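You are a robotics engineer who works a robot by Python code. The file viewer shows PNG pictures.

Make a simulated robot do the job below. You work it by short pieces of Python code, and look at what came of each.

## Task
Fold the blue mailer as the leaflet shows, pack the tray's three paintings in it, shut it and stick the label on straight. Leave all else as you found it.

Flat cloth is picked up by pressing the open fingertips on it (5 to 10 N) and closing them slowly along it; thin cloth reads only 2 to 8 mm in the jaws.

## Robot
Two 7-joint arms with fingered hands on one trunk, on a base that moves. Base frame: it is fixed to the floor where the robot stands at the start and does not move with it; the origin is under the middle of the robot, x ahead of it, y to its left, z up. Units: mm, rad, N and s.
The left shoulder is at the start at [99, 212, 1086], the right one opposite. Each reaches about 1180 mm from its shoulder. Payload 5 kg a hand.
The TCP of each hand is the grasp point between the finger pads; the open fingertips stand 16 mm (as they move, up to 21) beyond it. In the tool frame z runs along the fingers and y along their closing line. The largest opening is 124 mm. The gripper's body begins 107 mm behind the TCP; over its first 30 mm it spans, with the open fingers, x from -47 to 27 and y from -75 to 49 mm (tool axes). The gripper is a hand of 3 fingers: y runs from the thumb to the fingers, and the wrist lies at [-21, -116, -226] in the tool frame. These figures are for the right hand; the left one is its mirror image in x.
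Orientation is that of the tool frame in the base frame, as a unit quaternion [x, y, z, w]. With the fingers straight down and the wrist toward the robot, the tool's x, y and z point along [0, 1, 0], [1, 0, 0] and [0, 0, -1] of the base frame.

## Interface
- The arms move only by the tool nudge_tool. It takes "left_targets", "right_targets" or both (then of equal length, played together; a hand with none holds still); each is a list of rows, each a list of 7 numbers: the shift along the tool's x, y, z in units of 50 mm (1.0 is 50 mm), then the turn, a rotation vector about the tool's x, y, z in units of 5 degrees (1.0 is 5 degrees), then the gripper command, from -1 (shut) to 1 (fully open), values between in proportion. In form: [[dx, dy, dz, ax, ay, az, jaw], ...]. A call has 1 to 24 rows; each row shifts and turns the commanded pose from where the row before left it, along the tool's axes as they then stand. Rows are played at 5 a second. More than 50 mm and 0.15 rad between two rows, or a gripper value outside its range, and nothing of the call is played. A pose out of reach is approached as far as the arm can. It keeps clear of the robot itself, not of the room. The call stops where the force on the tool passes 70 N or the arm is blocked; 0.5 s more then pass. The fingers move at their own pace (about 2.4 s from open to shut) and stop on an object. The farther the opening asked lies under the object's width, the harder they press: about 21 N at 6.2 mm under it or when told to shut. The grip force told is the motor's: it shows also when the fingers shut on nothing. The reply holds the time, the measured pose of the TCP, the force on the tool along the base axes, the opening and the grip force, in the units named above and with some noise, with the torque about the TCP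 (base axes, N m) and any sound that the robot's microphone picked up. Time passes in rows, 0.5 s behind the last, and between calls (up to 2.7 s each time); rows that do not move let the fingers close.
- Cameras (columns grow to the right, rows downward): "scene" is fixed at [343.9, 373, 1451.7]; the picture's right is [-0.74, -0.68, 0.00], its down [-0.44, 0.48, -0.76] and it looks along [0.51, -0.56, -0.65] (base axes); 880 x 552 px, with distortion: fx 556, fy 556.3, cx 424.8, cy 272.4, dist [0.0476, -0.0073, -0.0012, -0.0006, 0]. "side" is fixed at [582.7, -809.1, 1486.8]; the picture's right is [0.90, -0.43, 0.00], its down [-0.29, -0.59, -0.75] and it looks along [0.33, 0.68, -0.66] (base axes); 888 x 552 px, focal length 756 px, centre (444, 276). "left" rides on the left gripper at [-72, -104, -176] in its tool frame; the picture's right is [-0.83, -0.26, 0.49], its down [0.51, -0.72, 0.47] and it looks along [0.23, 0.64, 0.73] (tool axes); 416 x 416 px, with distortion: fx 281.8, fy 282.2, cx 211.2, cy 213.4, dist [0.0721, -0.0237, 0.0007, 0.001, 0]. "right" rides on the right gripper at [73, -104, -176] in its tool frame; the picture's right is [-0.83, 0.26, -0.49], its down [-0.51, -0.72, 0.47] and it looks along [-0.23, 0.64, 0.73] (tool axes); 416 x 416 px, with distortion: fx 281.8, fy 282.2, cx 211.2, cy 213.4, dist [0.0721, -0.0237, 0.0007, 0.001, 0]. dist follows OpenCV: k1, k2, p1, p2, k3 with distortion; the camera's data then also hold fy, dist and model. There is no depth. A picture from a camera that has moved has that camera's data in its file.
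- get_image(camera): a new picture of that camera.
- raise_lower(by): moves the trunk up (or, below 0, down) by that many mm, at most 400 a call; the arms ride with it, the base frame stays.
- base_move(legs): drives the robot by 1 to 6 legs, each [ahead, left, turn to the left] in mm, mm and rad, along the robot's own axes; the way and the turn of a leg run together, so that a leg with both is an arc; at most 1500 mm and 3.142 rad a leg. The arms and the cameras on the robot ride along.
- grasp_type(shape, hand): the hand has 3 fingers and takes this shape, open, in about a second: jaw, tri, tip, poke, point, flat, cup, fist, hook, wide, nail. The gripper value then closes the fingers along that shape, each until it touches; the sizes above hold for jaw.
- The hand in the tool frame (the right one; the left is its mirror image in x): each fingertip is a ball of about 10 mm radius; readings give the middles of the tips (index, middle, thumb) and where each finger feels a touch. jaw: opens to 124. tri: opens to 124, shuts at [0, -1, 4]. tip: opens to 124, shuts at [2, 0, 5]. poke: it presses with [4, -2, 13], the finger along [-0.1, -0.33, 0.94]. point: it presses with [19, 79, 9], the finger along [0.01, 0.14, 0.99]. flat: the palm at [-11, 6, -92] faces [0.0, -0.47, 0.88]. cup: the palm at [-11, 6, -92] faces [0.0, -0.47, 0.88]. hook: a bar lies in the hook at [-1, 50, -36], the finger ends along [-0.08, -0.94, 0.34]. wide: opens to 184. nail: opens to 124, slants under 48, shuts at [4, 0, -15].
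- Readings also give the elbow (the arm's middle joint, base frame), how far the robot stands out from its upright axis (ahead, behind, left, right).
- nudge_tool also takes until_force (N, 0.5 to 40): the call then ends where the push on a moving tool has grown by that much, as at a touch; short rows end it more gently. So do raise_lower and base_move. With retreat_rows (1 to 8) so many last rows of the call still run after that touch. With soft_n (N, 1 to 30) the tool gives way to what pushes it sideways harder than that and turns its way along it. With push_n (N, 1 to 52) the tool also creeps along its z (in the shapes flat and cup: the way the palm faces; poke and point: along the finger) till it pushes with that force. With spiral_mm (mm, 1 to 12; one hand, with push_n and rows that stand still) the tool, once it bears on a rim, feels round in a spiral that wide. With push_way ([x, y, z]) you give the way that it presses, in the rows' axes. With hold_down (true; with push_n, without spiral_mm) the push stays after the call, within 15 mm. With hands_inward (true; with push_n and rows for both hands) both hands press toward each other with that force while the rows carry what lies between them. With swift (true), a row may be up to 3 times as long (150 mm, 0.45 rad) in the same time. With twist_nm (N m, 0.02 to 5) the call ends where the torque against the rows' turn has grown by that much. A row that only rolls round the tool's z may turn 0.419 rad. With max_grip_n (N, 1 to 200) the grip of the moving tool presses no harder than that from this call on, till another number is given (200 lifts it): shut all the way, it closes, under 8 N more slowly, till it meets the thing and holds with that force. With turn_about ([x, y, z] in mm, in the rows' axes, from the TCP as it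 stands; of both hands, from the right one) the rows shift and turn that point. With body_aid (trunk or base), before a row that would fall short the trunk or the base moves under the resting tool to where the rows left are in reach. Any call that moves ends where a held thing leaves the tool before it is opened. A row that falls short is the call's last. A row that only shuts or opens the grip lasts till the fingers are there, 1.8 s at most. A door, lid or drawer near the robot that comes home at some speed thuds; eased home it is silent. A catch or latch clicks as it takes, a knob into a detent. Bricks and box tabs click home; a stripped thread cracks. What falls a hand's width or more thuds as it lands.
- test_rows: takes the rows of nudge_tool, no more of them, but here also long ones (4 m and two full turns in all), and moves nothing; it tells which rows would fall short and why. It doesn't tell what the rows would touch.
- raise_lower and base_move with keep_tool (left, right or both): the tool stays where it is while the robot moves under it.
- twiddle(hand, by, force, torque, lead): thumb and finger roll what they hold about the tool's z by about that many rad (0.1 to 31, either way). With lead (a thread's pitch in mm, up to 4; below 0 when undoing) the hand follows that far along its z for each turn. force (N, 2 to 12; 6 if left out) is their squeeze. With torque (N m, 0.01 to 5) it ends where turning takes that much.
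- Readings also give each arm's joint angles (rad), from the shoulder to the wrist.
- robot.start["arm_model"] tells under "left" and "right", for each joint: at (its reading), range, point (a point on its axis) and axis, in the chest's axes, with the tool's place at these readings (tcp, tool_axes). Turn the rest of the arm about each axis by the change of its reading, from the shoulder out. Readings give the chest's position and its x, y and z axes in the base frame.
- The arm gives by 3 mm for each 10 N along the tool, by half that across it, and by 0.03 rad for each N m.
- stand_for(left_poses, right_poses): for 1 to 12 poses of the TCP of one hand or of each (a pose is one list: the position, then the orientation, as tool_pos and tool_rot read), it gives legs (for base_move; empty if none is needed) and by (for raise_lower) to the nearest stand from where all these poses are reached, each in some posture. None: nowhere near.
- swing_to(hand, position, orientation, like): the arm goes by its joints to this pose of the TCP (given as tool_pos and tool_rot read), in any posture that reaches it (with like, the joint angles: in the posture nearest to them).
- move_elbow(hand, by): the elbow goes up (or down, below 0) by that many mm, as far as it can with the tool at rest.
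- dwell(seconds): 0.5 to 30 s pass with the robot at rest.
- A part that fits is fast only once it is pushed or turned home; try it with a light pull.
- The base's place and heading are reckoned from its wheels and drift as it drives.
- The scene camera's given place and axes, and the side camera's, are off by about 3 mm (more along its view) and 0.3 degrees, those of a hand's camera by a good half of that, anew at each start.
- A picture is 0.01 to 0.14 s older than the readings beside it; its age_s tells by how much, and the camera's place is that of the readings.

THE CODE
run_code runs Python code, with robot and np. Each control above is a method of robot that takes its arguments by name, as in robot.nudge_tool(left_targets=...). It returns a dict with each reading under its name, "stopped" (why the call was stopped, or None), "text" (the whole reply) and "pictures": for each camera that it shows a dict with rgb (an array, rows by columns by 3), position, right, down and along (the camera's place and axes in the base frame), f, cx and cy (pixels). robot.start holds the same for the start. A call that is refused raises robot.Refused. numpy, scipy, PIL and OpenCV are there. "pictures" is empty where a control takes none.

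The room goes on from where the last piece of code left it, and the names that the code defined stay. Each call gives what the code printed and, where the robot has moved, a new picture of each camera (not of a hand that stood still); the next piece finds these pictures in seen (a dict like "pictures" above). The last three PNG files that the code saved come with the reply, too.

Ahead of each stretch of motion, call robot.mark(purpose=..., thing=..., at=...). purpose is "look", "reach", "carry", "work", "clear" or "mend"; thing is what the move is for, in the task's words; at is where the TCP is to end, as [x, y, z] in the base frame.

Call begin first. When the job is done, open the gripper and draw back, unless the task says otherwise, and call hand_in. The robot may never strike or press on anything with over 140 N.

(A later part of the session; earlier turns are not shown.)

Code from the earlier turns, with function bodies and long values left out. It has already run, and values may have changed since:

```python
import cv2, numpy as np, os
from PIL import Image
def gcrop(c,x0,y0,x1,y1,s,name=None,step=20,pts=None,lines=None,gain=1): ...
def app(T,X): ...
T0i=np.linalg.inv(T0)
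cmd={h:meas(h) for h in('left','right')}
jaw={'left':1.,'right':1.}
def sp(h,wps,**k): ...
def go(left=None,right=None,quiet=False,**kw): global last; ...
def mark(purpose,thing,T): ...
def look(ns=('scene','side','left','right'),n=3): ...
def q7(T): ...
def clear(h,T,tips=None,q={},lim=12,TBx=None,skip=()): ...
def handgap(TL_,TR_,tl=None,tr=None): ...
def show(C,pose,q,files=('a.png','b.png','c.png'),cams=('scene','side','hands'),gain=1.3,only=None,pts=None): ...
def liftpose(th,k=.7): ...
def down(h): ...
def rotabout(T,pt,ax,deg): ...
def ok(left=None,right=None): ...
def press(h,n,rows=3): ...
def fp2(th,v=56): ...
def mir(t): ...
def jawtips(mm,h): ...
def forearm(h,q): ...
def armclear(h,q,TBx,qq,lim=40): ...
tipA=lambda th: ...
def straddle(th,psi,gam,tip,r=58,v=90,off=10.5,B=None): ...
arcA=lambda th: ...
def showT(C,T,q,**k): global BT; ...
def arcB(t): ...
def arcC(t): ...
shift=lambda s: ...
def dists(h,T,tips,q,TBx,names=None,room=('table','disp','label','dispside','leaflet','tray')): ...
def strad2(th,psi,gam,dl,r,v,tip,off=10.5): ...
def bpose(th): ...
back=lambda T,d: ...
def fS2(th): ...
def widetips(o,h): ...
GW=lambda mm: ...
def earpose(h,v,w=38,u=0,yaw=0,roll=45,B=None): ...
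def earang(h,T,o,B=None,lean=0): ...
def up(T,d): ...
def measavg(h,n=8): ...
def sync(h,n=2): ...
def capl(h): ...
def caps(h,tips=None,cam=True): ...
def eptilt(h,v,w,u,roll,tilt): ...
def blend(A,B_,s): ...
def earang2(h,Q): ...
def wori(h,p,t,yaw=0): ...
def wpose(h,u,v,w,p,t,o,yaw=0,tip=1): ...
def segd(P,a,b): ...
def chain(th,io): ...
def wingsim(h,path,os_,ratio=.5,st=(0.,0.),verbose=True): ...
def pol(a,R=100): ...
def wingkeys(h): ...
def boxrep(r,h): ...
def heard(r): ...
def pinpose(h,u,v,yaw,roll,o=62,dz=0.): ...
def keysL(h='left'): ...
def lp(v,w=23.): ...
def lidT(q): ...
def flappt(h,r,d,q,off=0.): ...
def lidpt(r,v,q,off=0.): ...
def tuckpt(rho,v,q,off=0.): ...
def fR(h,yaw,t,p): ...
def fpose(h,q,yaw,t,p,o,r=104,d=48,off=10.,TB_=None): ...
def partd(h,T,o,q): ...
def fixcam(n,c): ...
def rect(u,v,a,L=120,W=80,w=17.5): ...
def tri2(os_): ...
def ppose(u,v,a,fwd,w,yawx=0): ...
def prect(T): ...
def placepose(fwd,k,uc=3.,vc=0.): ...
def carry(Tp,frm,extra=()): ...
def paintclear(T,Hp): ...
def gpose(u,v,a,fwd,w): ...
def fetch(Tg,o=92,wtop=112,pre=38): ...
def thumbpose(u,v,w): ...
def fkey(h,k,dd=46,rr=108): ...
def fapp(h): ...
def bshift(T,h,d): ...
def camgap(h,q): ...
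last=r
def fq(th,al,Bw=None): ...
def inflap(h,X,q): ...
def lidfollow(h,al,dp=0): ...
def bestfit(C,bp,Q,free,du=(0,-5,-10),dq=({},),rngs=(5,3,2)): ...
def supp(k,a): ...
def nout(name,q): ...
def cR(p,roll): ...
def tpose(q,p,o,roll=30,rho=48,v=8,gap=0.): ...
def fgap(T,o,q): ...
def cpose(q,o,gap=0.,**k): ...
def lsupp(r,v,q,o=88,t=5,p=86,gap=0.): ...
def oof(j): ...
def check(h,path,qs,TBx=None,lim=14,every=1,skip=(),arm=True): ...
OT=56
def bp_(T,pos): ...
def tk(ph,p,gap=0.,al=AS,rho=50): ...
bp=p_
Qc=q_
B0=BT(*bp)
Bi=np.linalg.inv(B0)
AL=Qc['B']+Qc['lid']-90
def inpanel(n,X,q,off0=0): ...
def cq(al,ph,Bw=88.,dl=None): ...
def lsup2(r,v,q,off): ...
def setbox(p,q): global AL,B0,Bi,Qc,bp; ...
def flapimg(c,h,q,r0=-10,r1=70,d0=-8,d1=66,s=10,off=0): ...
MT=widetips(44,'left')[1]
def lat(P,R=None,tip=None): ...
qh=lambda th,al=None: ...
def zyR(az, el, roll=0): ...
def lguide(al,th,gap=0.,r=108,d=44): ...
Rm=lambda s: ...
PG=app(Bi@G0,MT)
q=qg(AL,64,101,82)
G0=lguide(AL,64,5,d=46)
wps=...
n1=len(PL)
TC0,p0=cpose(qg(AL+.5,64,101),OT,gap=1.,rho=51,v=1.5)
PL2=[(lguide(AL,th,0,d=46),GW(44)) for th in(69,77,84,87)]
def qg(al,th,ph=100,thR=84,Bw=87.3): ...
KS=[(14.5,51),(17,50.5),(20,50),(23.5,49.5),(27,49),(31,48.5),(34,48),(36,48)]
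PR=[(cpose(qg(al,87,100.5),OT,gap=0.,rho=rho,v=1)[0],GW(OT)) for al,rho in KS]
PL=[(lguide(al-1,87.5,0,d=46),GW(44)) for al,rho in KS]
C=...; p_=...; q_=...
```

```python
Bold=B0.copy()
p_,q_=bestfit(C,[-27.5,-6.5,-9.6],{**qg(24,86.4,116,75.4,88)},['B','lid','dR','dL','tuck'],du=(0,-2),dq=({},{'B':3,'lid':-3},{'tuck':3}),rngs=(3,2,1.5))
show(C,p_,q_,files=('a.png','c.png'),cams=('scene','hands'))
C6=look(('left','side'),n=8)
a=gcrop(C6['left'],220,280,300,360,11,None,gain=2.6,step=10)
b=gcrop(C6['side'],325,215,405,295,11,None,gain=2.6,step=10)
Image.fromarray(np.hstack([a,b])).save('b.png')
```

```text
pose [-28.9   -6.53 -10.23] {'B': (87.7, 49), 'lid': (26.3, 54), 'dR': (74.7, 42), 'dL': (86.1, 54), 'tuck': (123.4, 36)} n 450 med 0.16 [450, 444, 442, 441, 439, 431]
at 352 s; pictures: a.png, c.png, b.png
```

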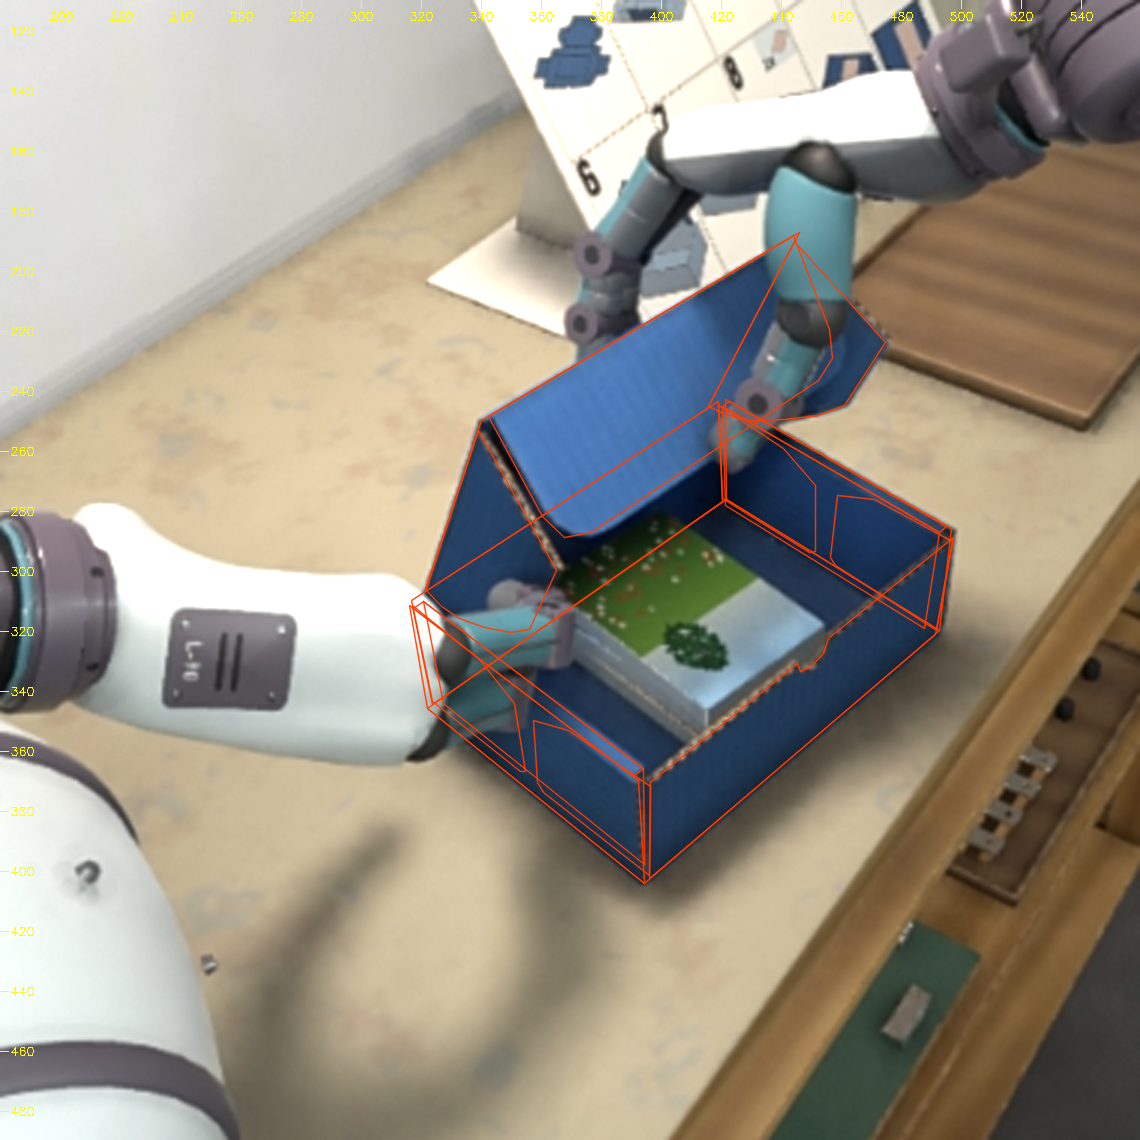

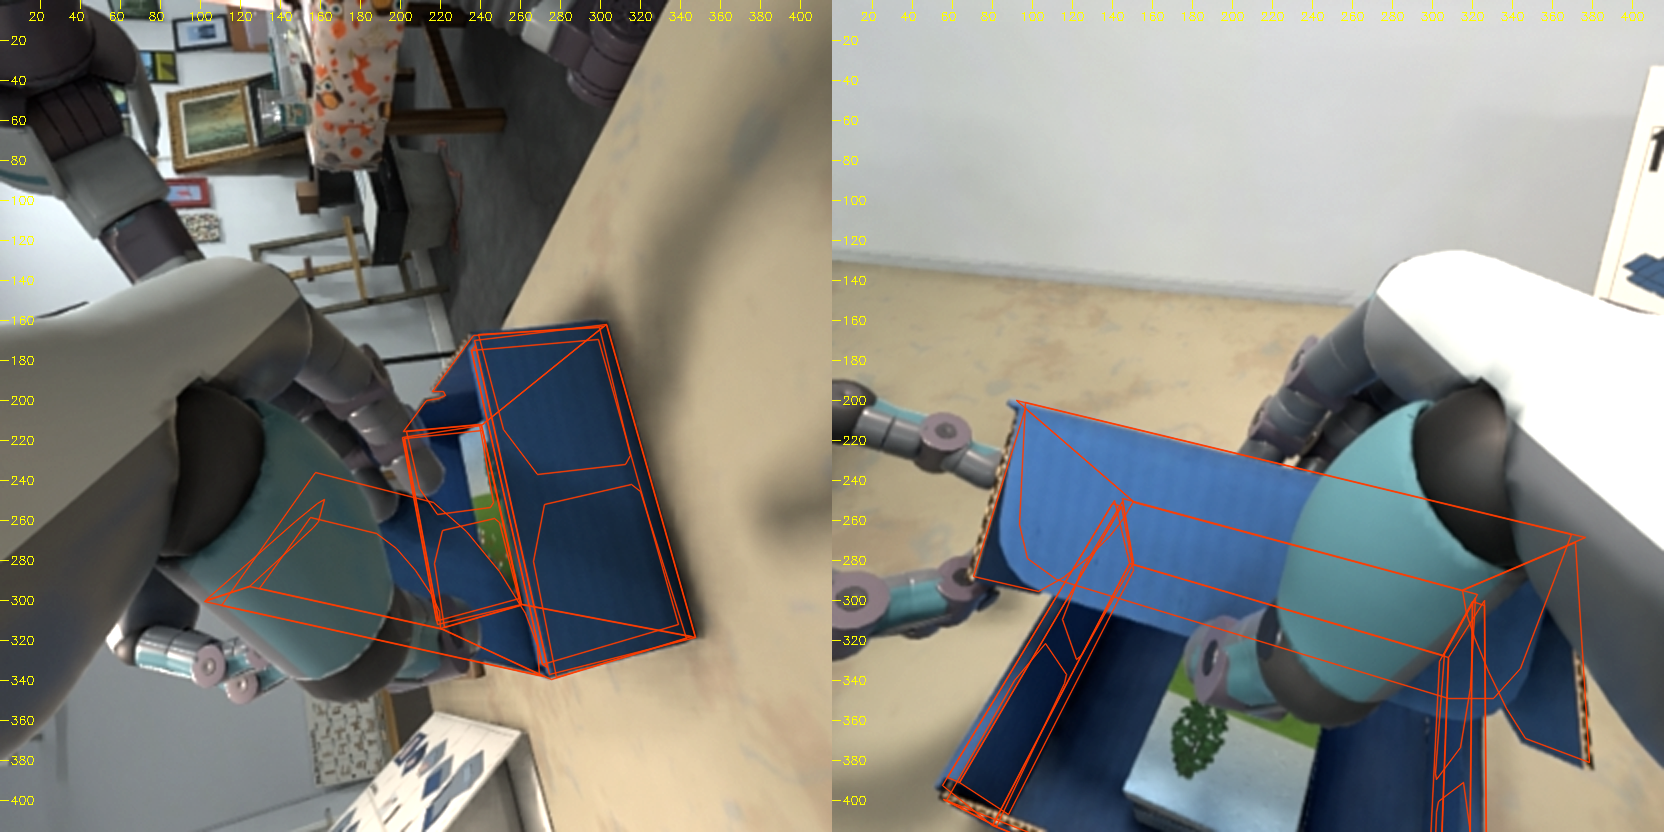

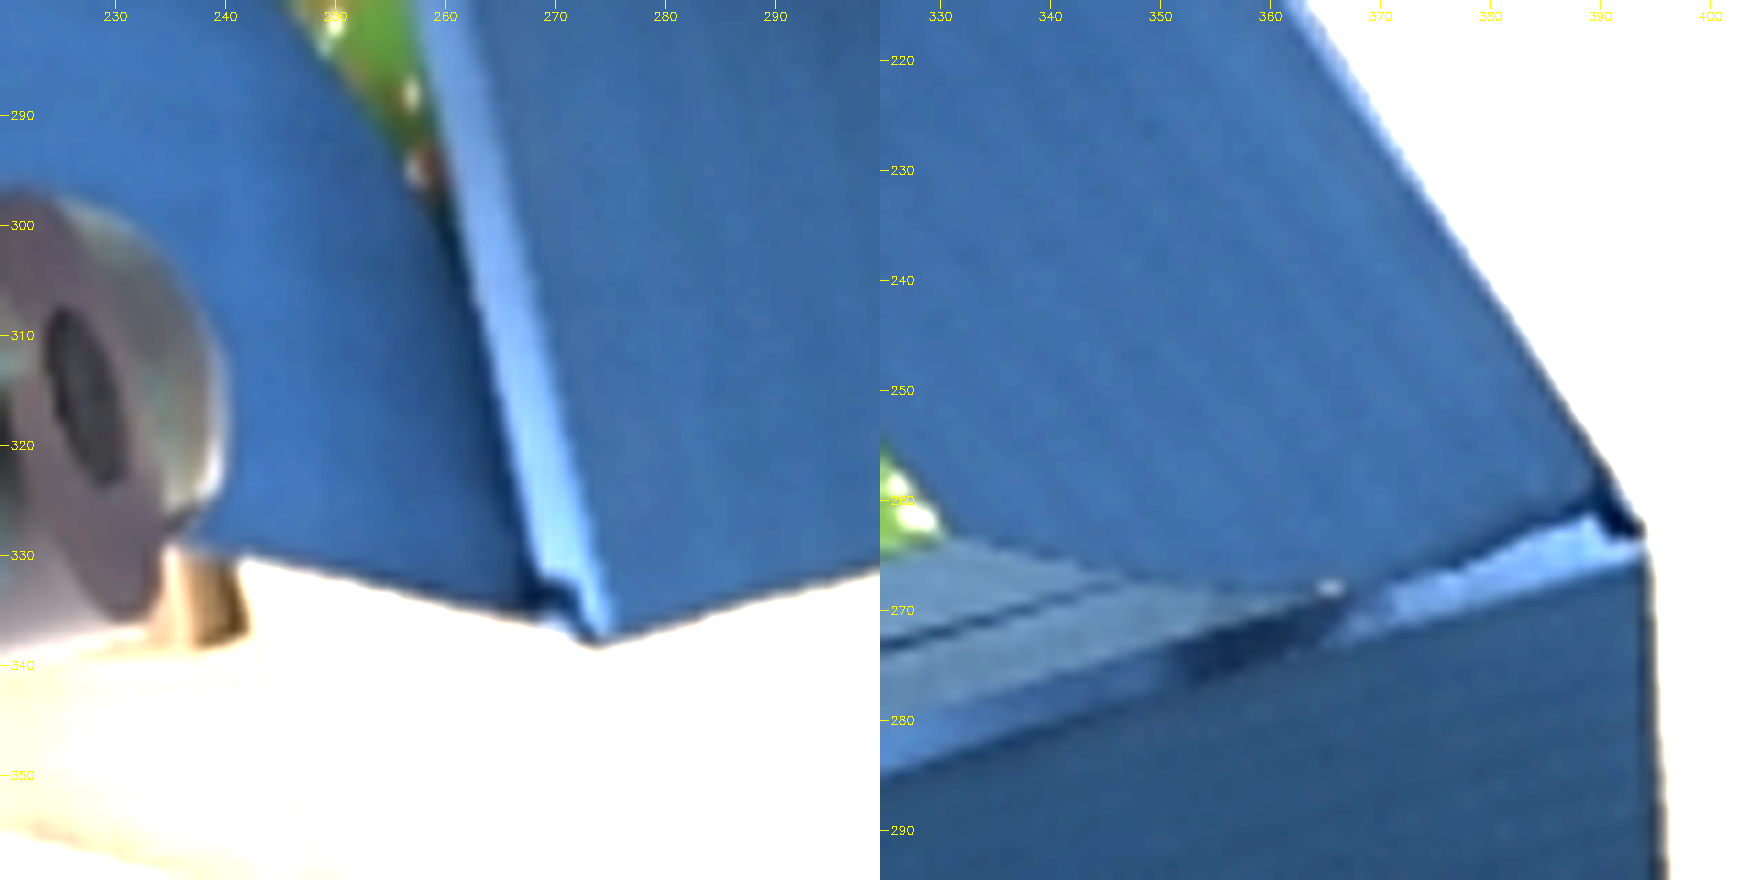

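```python
q_['tuck']=118.
setbox(p_,q_);print(AL)
RL=B0[:3,:3]@zyR(12,6)
def qh(th,al=None,ph=118,thL=82): return {**cq(AL if al is None else al,ph,87.7),'dR':th,'dL':thL}
def hookp(th,al=None,gap=0.,r=94,d=47): return lat(flappt('right',r,d,qh(th,al),10.5+gap))
for th,al,ph in[(75,24,118),(87,24,118),(87,28,110),(87,32,104)]:
    T=hookp(th,al);q=qh(th,al,ph);print(th,al,clear('left',T,widetips(44,'left'),q,30,B0),[inflap('right',app(T,t),q) for t in widetips(44,'left')[:2]],handgap(T,cmd['right'],widetips(44,'left'),widetips(56,'right')))
P0=app(Bi@cmd['left'],MT);print(P0)
H0=hookp(75,gap=7);print(app(Bi@H0,MT))
A_=cmd['left'].copy();Rm=lambda s:blend(A_,H0,s)[:3,:3]
wps=[(lat(P0+[-6,12,0],Rm(.02)),None),(lat((-45,122,137),Rm(.2)),None),(lat((-68,60,137),Rm(.55)),None),(lat((-68,-30,136),Rm(.88)),None),(lat((-60,-105,136),Rm(1)),None),(lat((-35,-130,137)),None),(H0,None)]
PL=sp('left',wps,step=34,off=MT)
ql=check('left',PL,qh(75),lim=20)
print([handgap(a[0],cmd['right'],widetips(44,'left'),widetips(56,'right'))[2] for a in PL]);print(ok(PL))
```

```text
24.011864520727755
75 24 {'tuck': ('t3', 18.8), 'dR': ('i3', -3.7)} [array([72.6, 59.6,  7.8]), array([94. , 47. , 10.5])] ('t2', 't3', 47)
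87 24 {'tuck': ('t3', 20.5), 'oR': ('i3', 29.5), 'sR': ('i3', 29.5), 'dR': ('i3', -1.0)} [array([72.6, 59.9, 10.5]), array([94. , 47. , 10.5])] ('t2', 't3', 41)
87 28 {'tuck': ('t2', 23.4), 'oR': ('i3', 23.7), 'sR': ('i3', 23.7), 'iR': ('i3', 24.6), 'dR': ('i3', -1.1)} [array([73.5, 61.3, 10.4]), array([94. , 47. , 10.5])] ('t2', 't3', 45)
87 32 {'F': ('t1', 27.1), 'tuck': ('t2', 23.7), 'eFR': ('i2', 26.8), 'oR': ('i3', 17.6), 'sR': ('i3', 17.6), 'iR': ('i3', 18.7), 'dR': ('i3', -1.1)} [array([74.6, 62.7, 10.3]), array([94. , 47. , 10.5])] ('t2', 't3', 50)
[ -7.14447117 113.34801355 133.08738096]
[   3.96073085 -126.13184492  139.96992891]
l 0 [  6. 153. 123.] o44 {'dL': ('m3', 8.3)} cam 44.0 {}  [ 1.7  0.8 -1.1  1.4  2.4 -1.5 -2.7]
l 1 [-13. 154. 125.] o44 {'dL': ('m3', 11.2)} cam 44.3 {}  [ 1.6  0.9 -1.1  1.5  2.4 -1.3 -2.6]
l 2 [-31. 153. 127.] o44 {'dL': ('m3', 19.4)} cam 44.4 {}  [ 1.5  1.  -1.1  1.7  2.4 -1.2 -2.6]
l 3 [-43. 146. 127.] o44 {} cam 44.4 {}  [ 1.5  1.1 -1.1  1.8  2.4 -1.  -2.6]
l 4 [-53. 131. 127.] o44 {} cam 44.4 {}  [ 1.4  1.1 -1.1  1.9  2.3 -0.8 -2.5]
l 5 [-61. 111. 127.] o44 {} cam 44.4 {}  [ 1.4  1.2 -1.1  2.   2.2 -0.6 -2.5]
l 6 [-67.  92. 126.] o44 {} cam 44.3 {}  [ 1.4  1.2 -1.2  2.1  2.1 -0.4 -2.3]
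l 7 [-71.  70. 125.] o44 {} cam 44.3 {}  [ 1.7  1.2 -1.5  2.2  1.4 -0.1 -1.7]
l 8 [-75.  45. 124.] o44 {} cam 44.3 {}  [ 1.6  1.1 -1.5  2.3 -0.  -0.2 -0.2]
l 9 [-77.  18. 123.] o44 {} cam 44.3 {}  [ 1.4  1.1 -1.3  2.3 -0.1 -0.4 -0.2]
l 10 [-77. -12. 122.] o44 {} cam 44.3 {}  [ 1.3  0.9 -1.3  2.4 -0.2 -0.6 -0.2]
l 11 [-76. -46. 121.] o44 {} cam 44.3 {}  [ 1.3  0.8 -1.3  2.4 -0.3 -0.8 -0.2]
l 12 [-72. -79. 121.] o44 {} cam 44.3 {}  [ 1.3  0.7 -1.3  2.3 -0.4 -0.9 -0.2]
l 13 [ -46. -100.  122.] o44 {'dR': ('m3', 12.0)} cam 44.3 {}  [ 1.3  0.6 -1.3  2.3 -0.4 -0.9 -0.2]
l 14 [-23. -98. 123.] o44 {'dR': ('m3', 4.7)} cam 44.3 {}  [ 1.3  0.6 -1.3  2.2 -0.3 -0.9 -0.2]
l 15 [ -9. -96. 125.] o44 {'tuck': ('t3', 17.8), 'dR': ('i3', 3.3)} cam 44.3 {}  [ 1.4  0.6 -1.3  2.2 -0.3 -0.8 -0.2]
[104, 101, 99, 93, 79, 62, 47, 34, 25, 27, 39, 41, 56, 61, 57, 52]
True
at 352 s; pictures: scene, side
```

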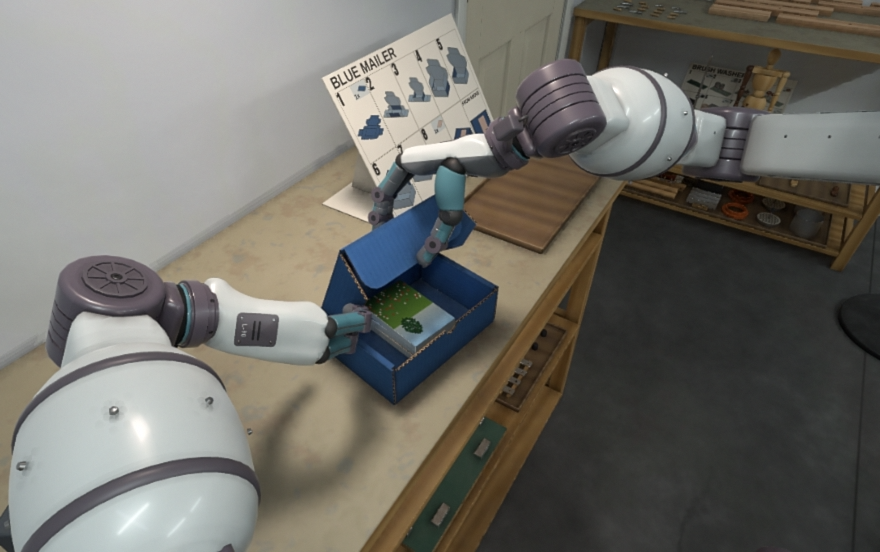

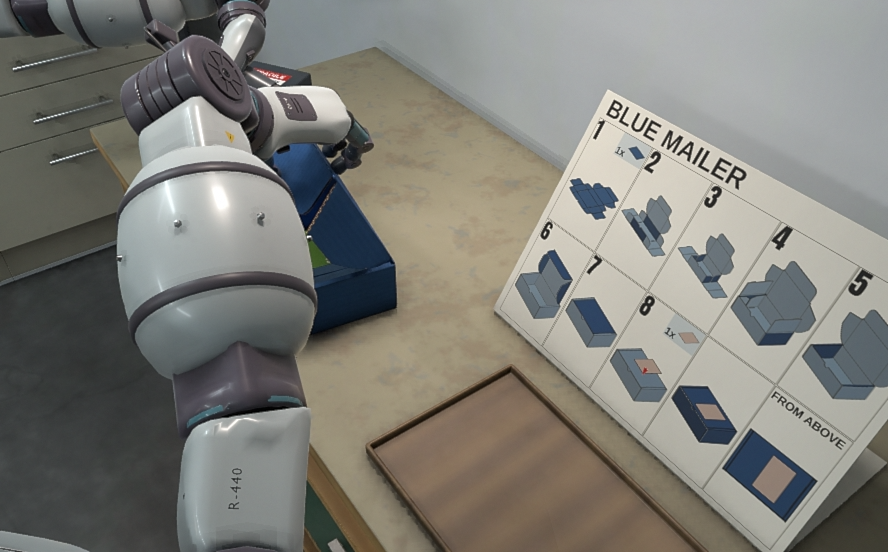

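```python
PL=sp('left',[(lat(P0+[-5,10,0],Rm(.02)),None),(lat((-28,128,135),Rm(.1)),None)],n=3,off=MT)
mark('mend','right side flap of the lid',H0)
r=go(left=PL,quiet=True)
for h in('left','right'): boxrep(r,h)
C=look()
p_,q_=bestfit(C,bp,{**Qc,'dL':81},['B','lid','dR','dL','tuck'],du=(0,),dq=({},{'dL':-5},{'dL':-15}),rngs=(3,2,1.5))
show(C,p_,q_,files=('a.png','c.png'),cams=('scene','hands'))
```

```text
352.9 left None open 43.5 0.1 F [-0.1 -0.1 -0.1] Tq [ 0.   -0.02  0.  ] tcp [-10.  157.7 124.7]
   tips [[-35.1, 138.5, 115.2], [-27.8, 127.5, 135.0], [19.0, 175.1, 123.1]] touch []
352.9 right None open 55.5 0.0 F [ 1.8 -0.2  5.2] Tq [-0.04 -0.1   0.03] tcp [  8.5   1.4 172.7]
   tips [[45.2, 13.7, 175.0], [46.4, -7.5, 162.2], [-29.7, 2.1, 167.1]] touch [None, [39.9, -8.5, 160.1], [-22.7, 2.3, 161.4]]
pose [-30.05  -5.61 -10.38] {'B': (88.0, 44), 'lid': (26.0, 55), 'dR': (73.2, 38), 'dL': (79.9, 43), 'tuck': (123.0, 35)} n 419 med 0.16 [419, 417, 393]
at 353 s; pictures: scene, left, side, a.png, c.png
```

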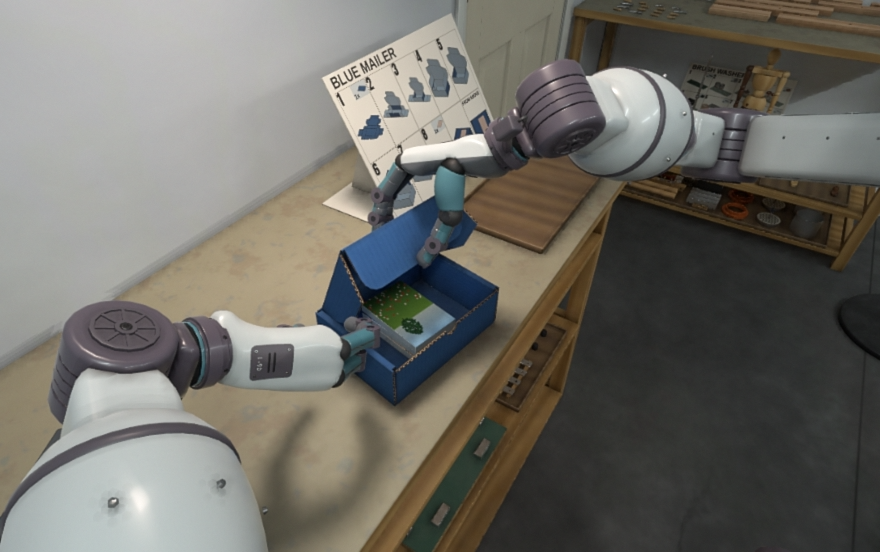

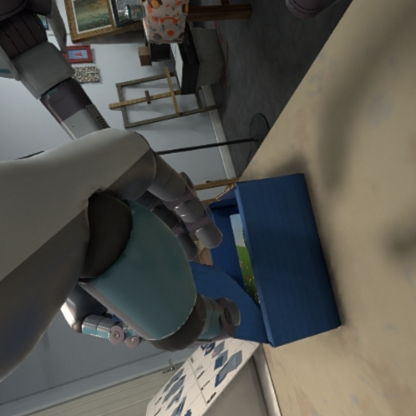

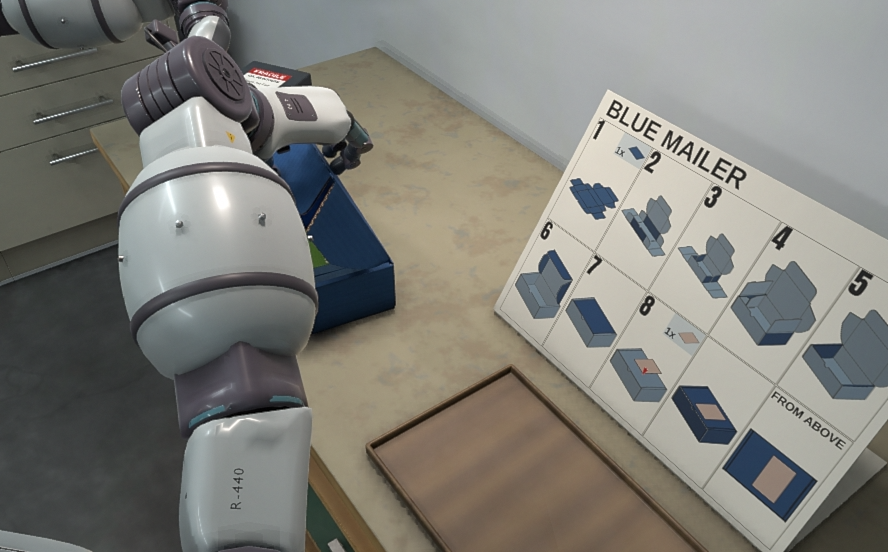

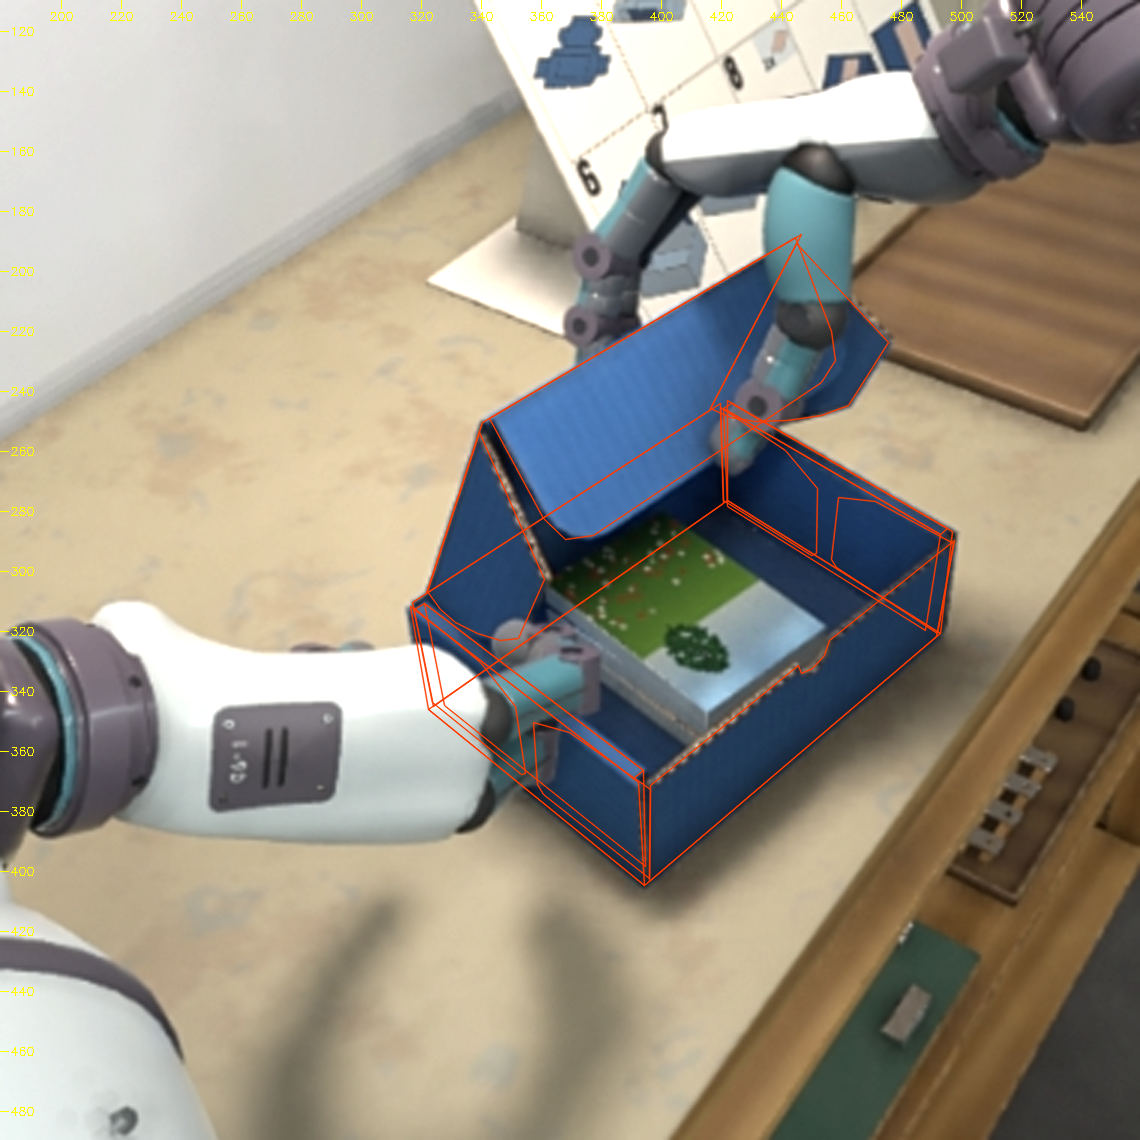

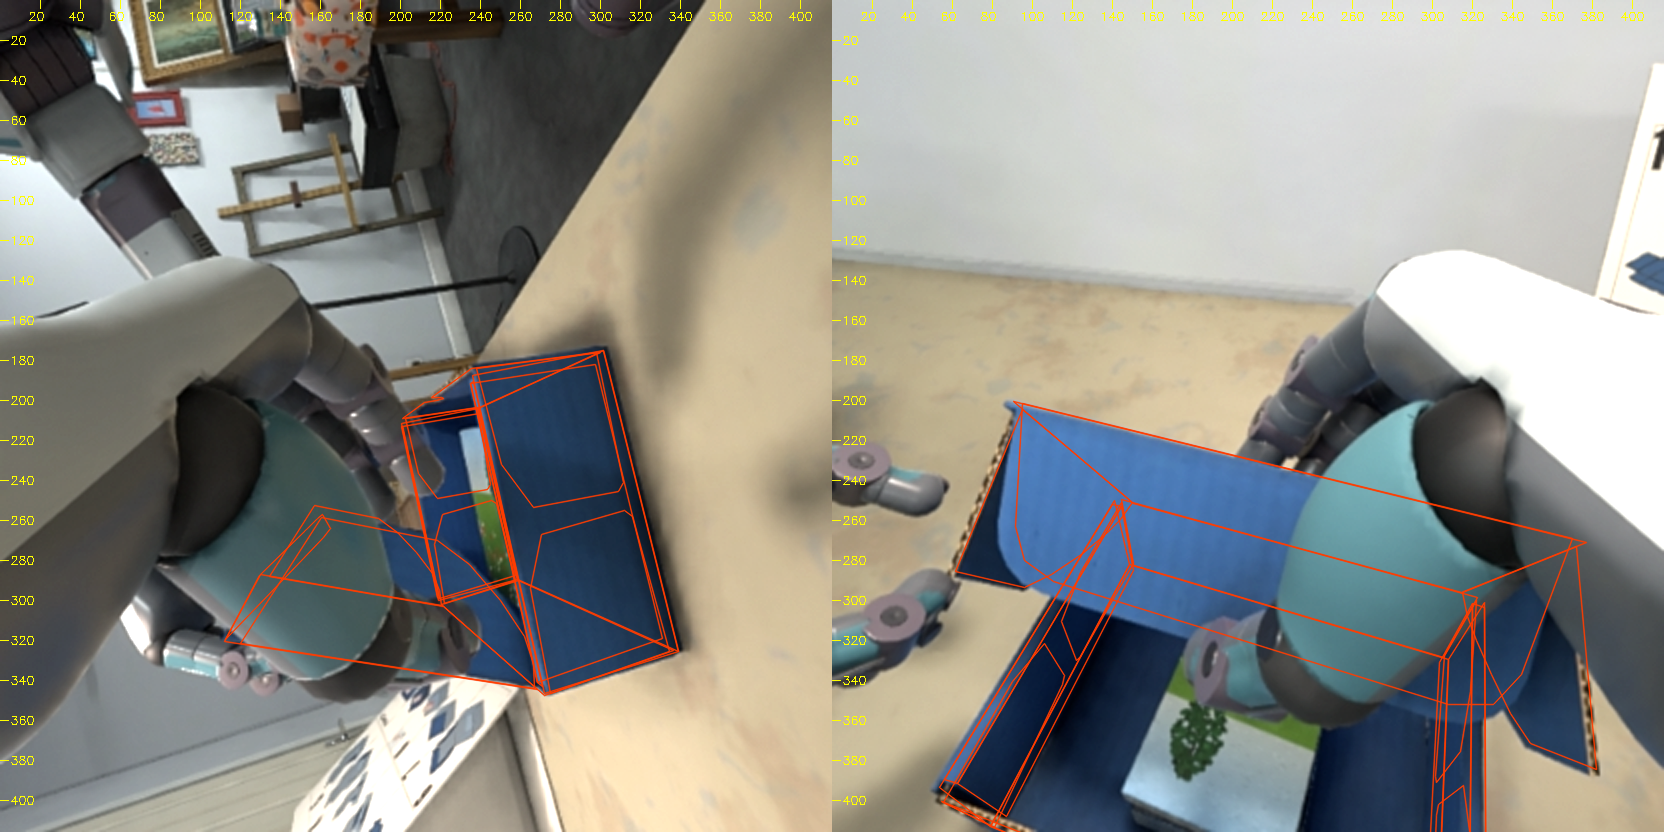

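```python
q_['tuck']=118.
setbox(p_,q_)
RL=B0[:3,:3]@zyR(12,6)
H0=hookp(72,gap=6);A_=cmd['left'].copy()
wps=[(lat((-56,112,136),Rm(.18)),None),(lat((-78,56,135),Rm(.52)),None),(lat((-80,-30,134),Rm(.88)),None),(lat((-66,-108,135),Rm(1)),None),(lat((-36,-134,137)),None),(H0,None)]
PL=sp('left',wps,step=34,off=MT)
ql=check('left',PL,qh(72),lim=20,every=2)
PL2=[(hookp(th,al),GW(44)) for th,al in[(75,24),(80,24),(85,24.5),(89,25),(91,26)]]
print([handgap(a[0],cmd['right'],widetips(44,'left'),widetips(56,'right'))[2] for a in PL])
if ok(PL+PL2):
    mark('mend','right side flap of the lid',PL2[-1][0])
    r=go(left=PL+PL2,quiet=True)
    for h in('left','right'): boxrep(r,h)
    heard(r);print(r['left_joint angles'],app(T0i,r['left_elbow']).round())
    C=look()
    p_,q_=bestfit(C,bp,{**Qc,'dR':87,'dL':81},['B','lid','dR','dL','tuck'],du=(0,5),dq=({},{'lid':3,'tuck':-6},{'lid':6,'tuck':-11}),rngs=(5,3,2,1.5))
    show(C,p_,q_)
```

```text
l 0 [-20. 154. 126.] o44 {'dL': ('m3', 14.6)} cam 44.4 {}  [ 1.6  1.  -1.1  1.6  2.4 -1.3 -2.6]
l 2 [-53. 137. 126.] o44 {} cam 44.4 {}  [ 1.5  1.1 -1.1  1.9  2.4 -0.9 -2.6]
l 4 [-72. 104. 125.] o44 {} cam 44.4 {}  [ 1.4  1.2 -1.1  2.1  2.2 -0.5 -2.4]
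l 6 [-84.  62. 123.] o44 {} cam 44.3 {}  [ 1.8  1.2 -1.7  2.3  0.1 -0.1 -0.3]
l 8 [-90.  10. 120.] o44 {} cam 44.3 {}  [ 1.3  1.  -1.3  2.4 -0.2 -0.5 -0.2]
l 10 [-82. -56. 120.] o44 {} cam 44.3 {}  [ 1.3  0.8 -1.3  2.4 -0.3 -0.8 -0.3]
l 12 [ -45. -104.  122.] o44 {'dR': ('m3', 12.3)} cam 44.3 {}  [ 1.3  0.6 -1.3  2.3 -0.3 -0.9 -0.3]
l 14 [ -8. -97. 125.] o44 {'tuck': ('t3', 17.2), 'dR': ('i3', 1.6)} cam 44.3 {}  [ 1.3  0.6 -1.3  2.2 -0.3 -0.8 -0.3]
[102, 95, 87, 75, 62, 50, 41, 37, 41, 48, 50, 63, 64, 57, 52]
358.2 left None open 45.4 0.1 F [-0.5 -0.8  0.2] Tq [-0.02 -0.   -0.03] tcp [-17.2 -76.9 120. ]
   tips [[-6.6, -107.3, 112.2], [-5.4, -107.6, 134.3], [-20.0, -43.2, 119.5]] touch [[-7.3, -97.8, 111.0], None, None]
358.2 right None open 56.2 0.1 F [0.1 0.9 1.5] Tq [ 0.   -0.01 -0.02] tcp [  8.4   2.2 169.4]
   tips [[45.1, 14.6, 171.5], [46.5, -8.7, 160.2], [-30.6, 2.6, 164.6]] touch [None, [38.6, -7.7, 157.1], [-23.3, 2.6, 159.4]]
EXTRA ["left joints allow a turn about the tool's z of: [2.443, -3.142]"]
[0.899, 0.469, -0.798, 2.222, -0.047, -0.726, -0.878] [-491.  377.  -15.]
pose [-32.47  -4.18 -10.47] {'B': (87.9, 39), 'lid': (25.8, 49), 'dR': (88.8, 32), 'dL': (79.6, 47), 'tuck': (127.6, 37)} n 373 med 0.15 [373, 357, 319, 304, 299, 290]
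at 358 s; pictures: scene, left, side, a.png, b.png, c.png
```

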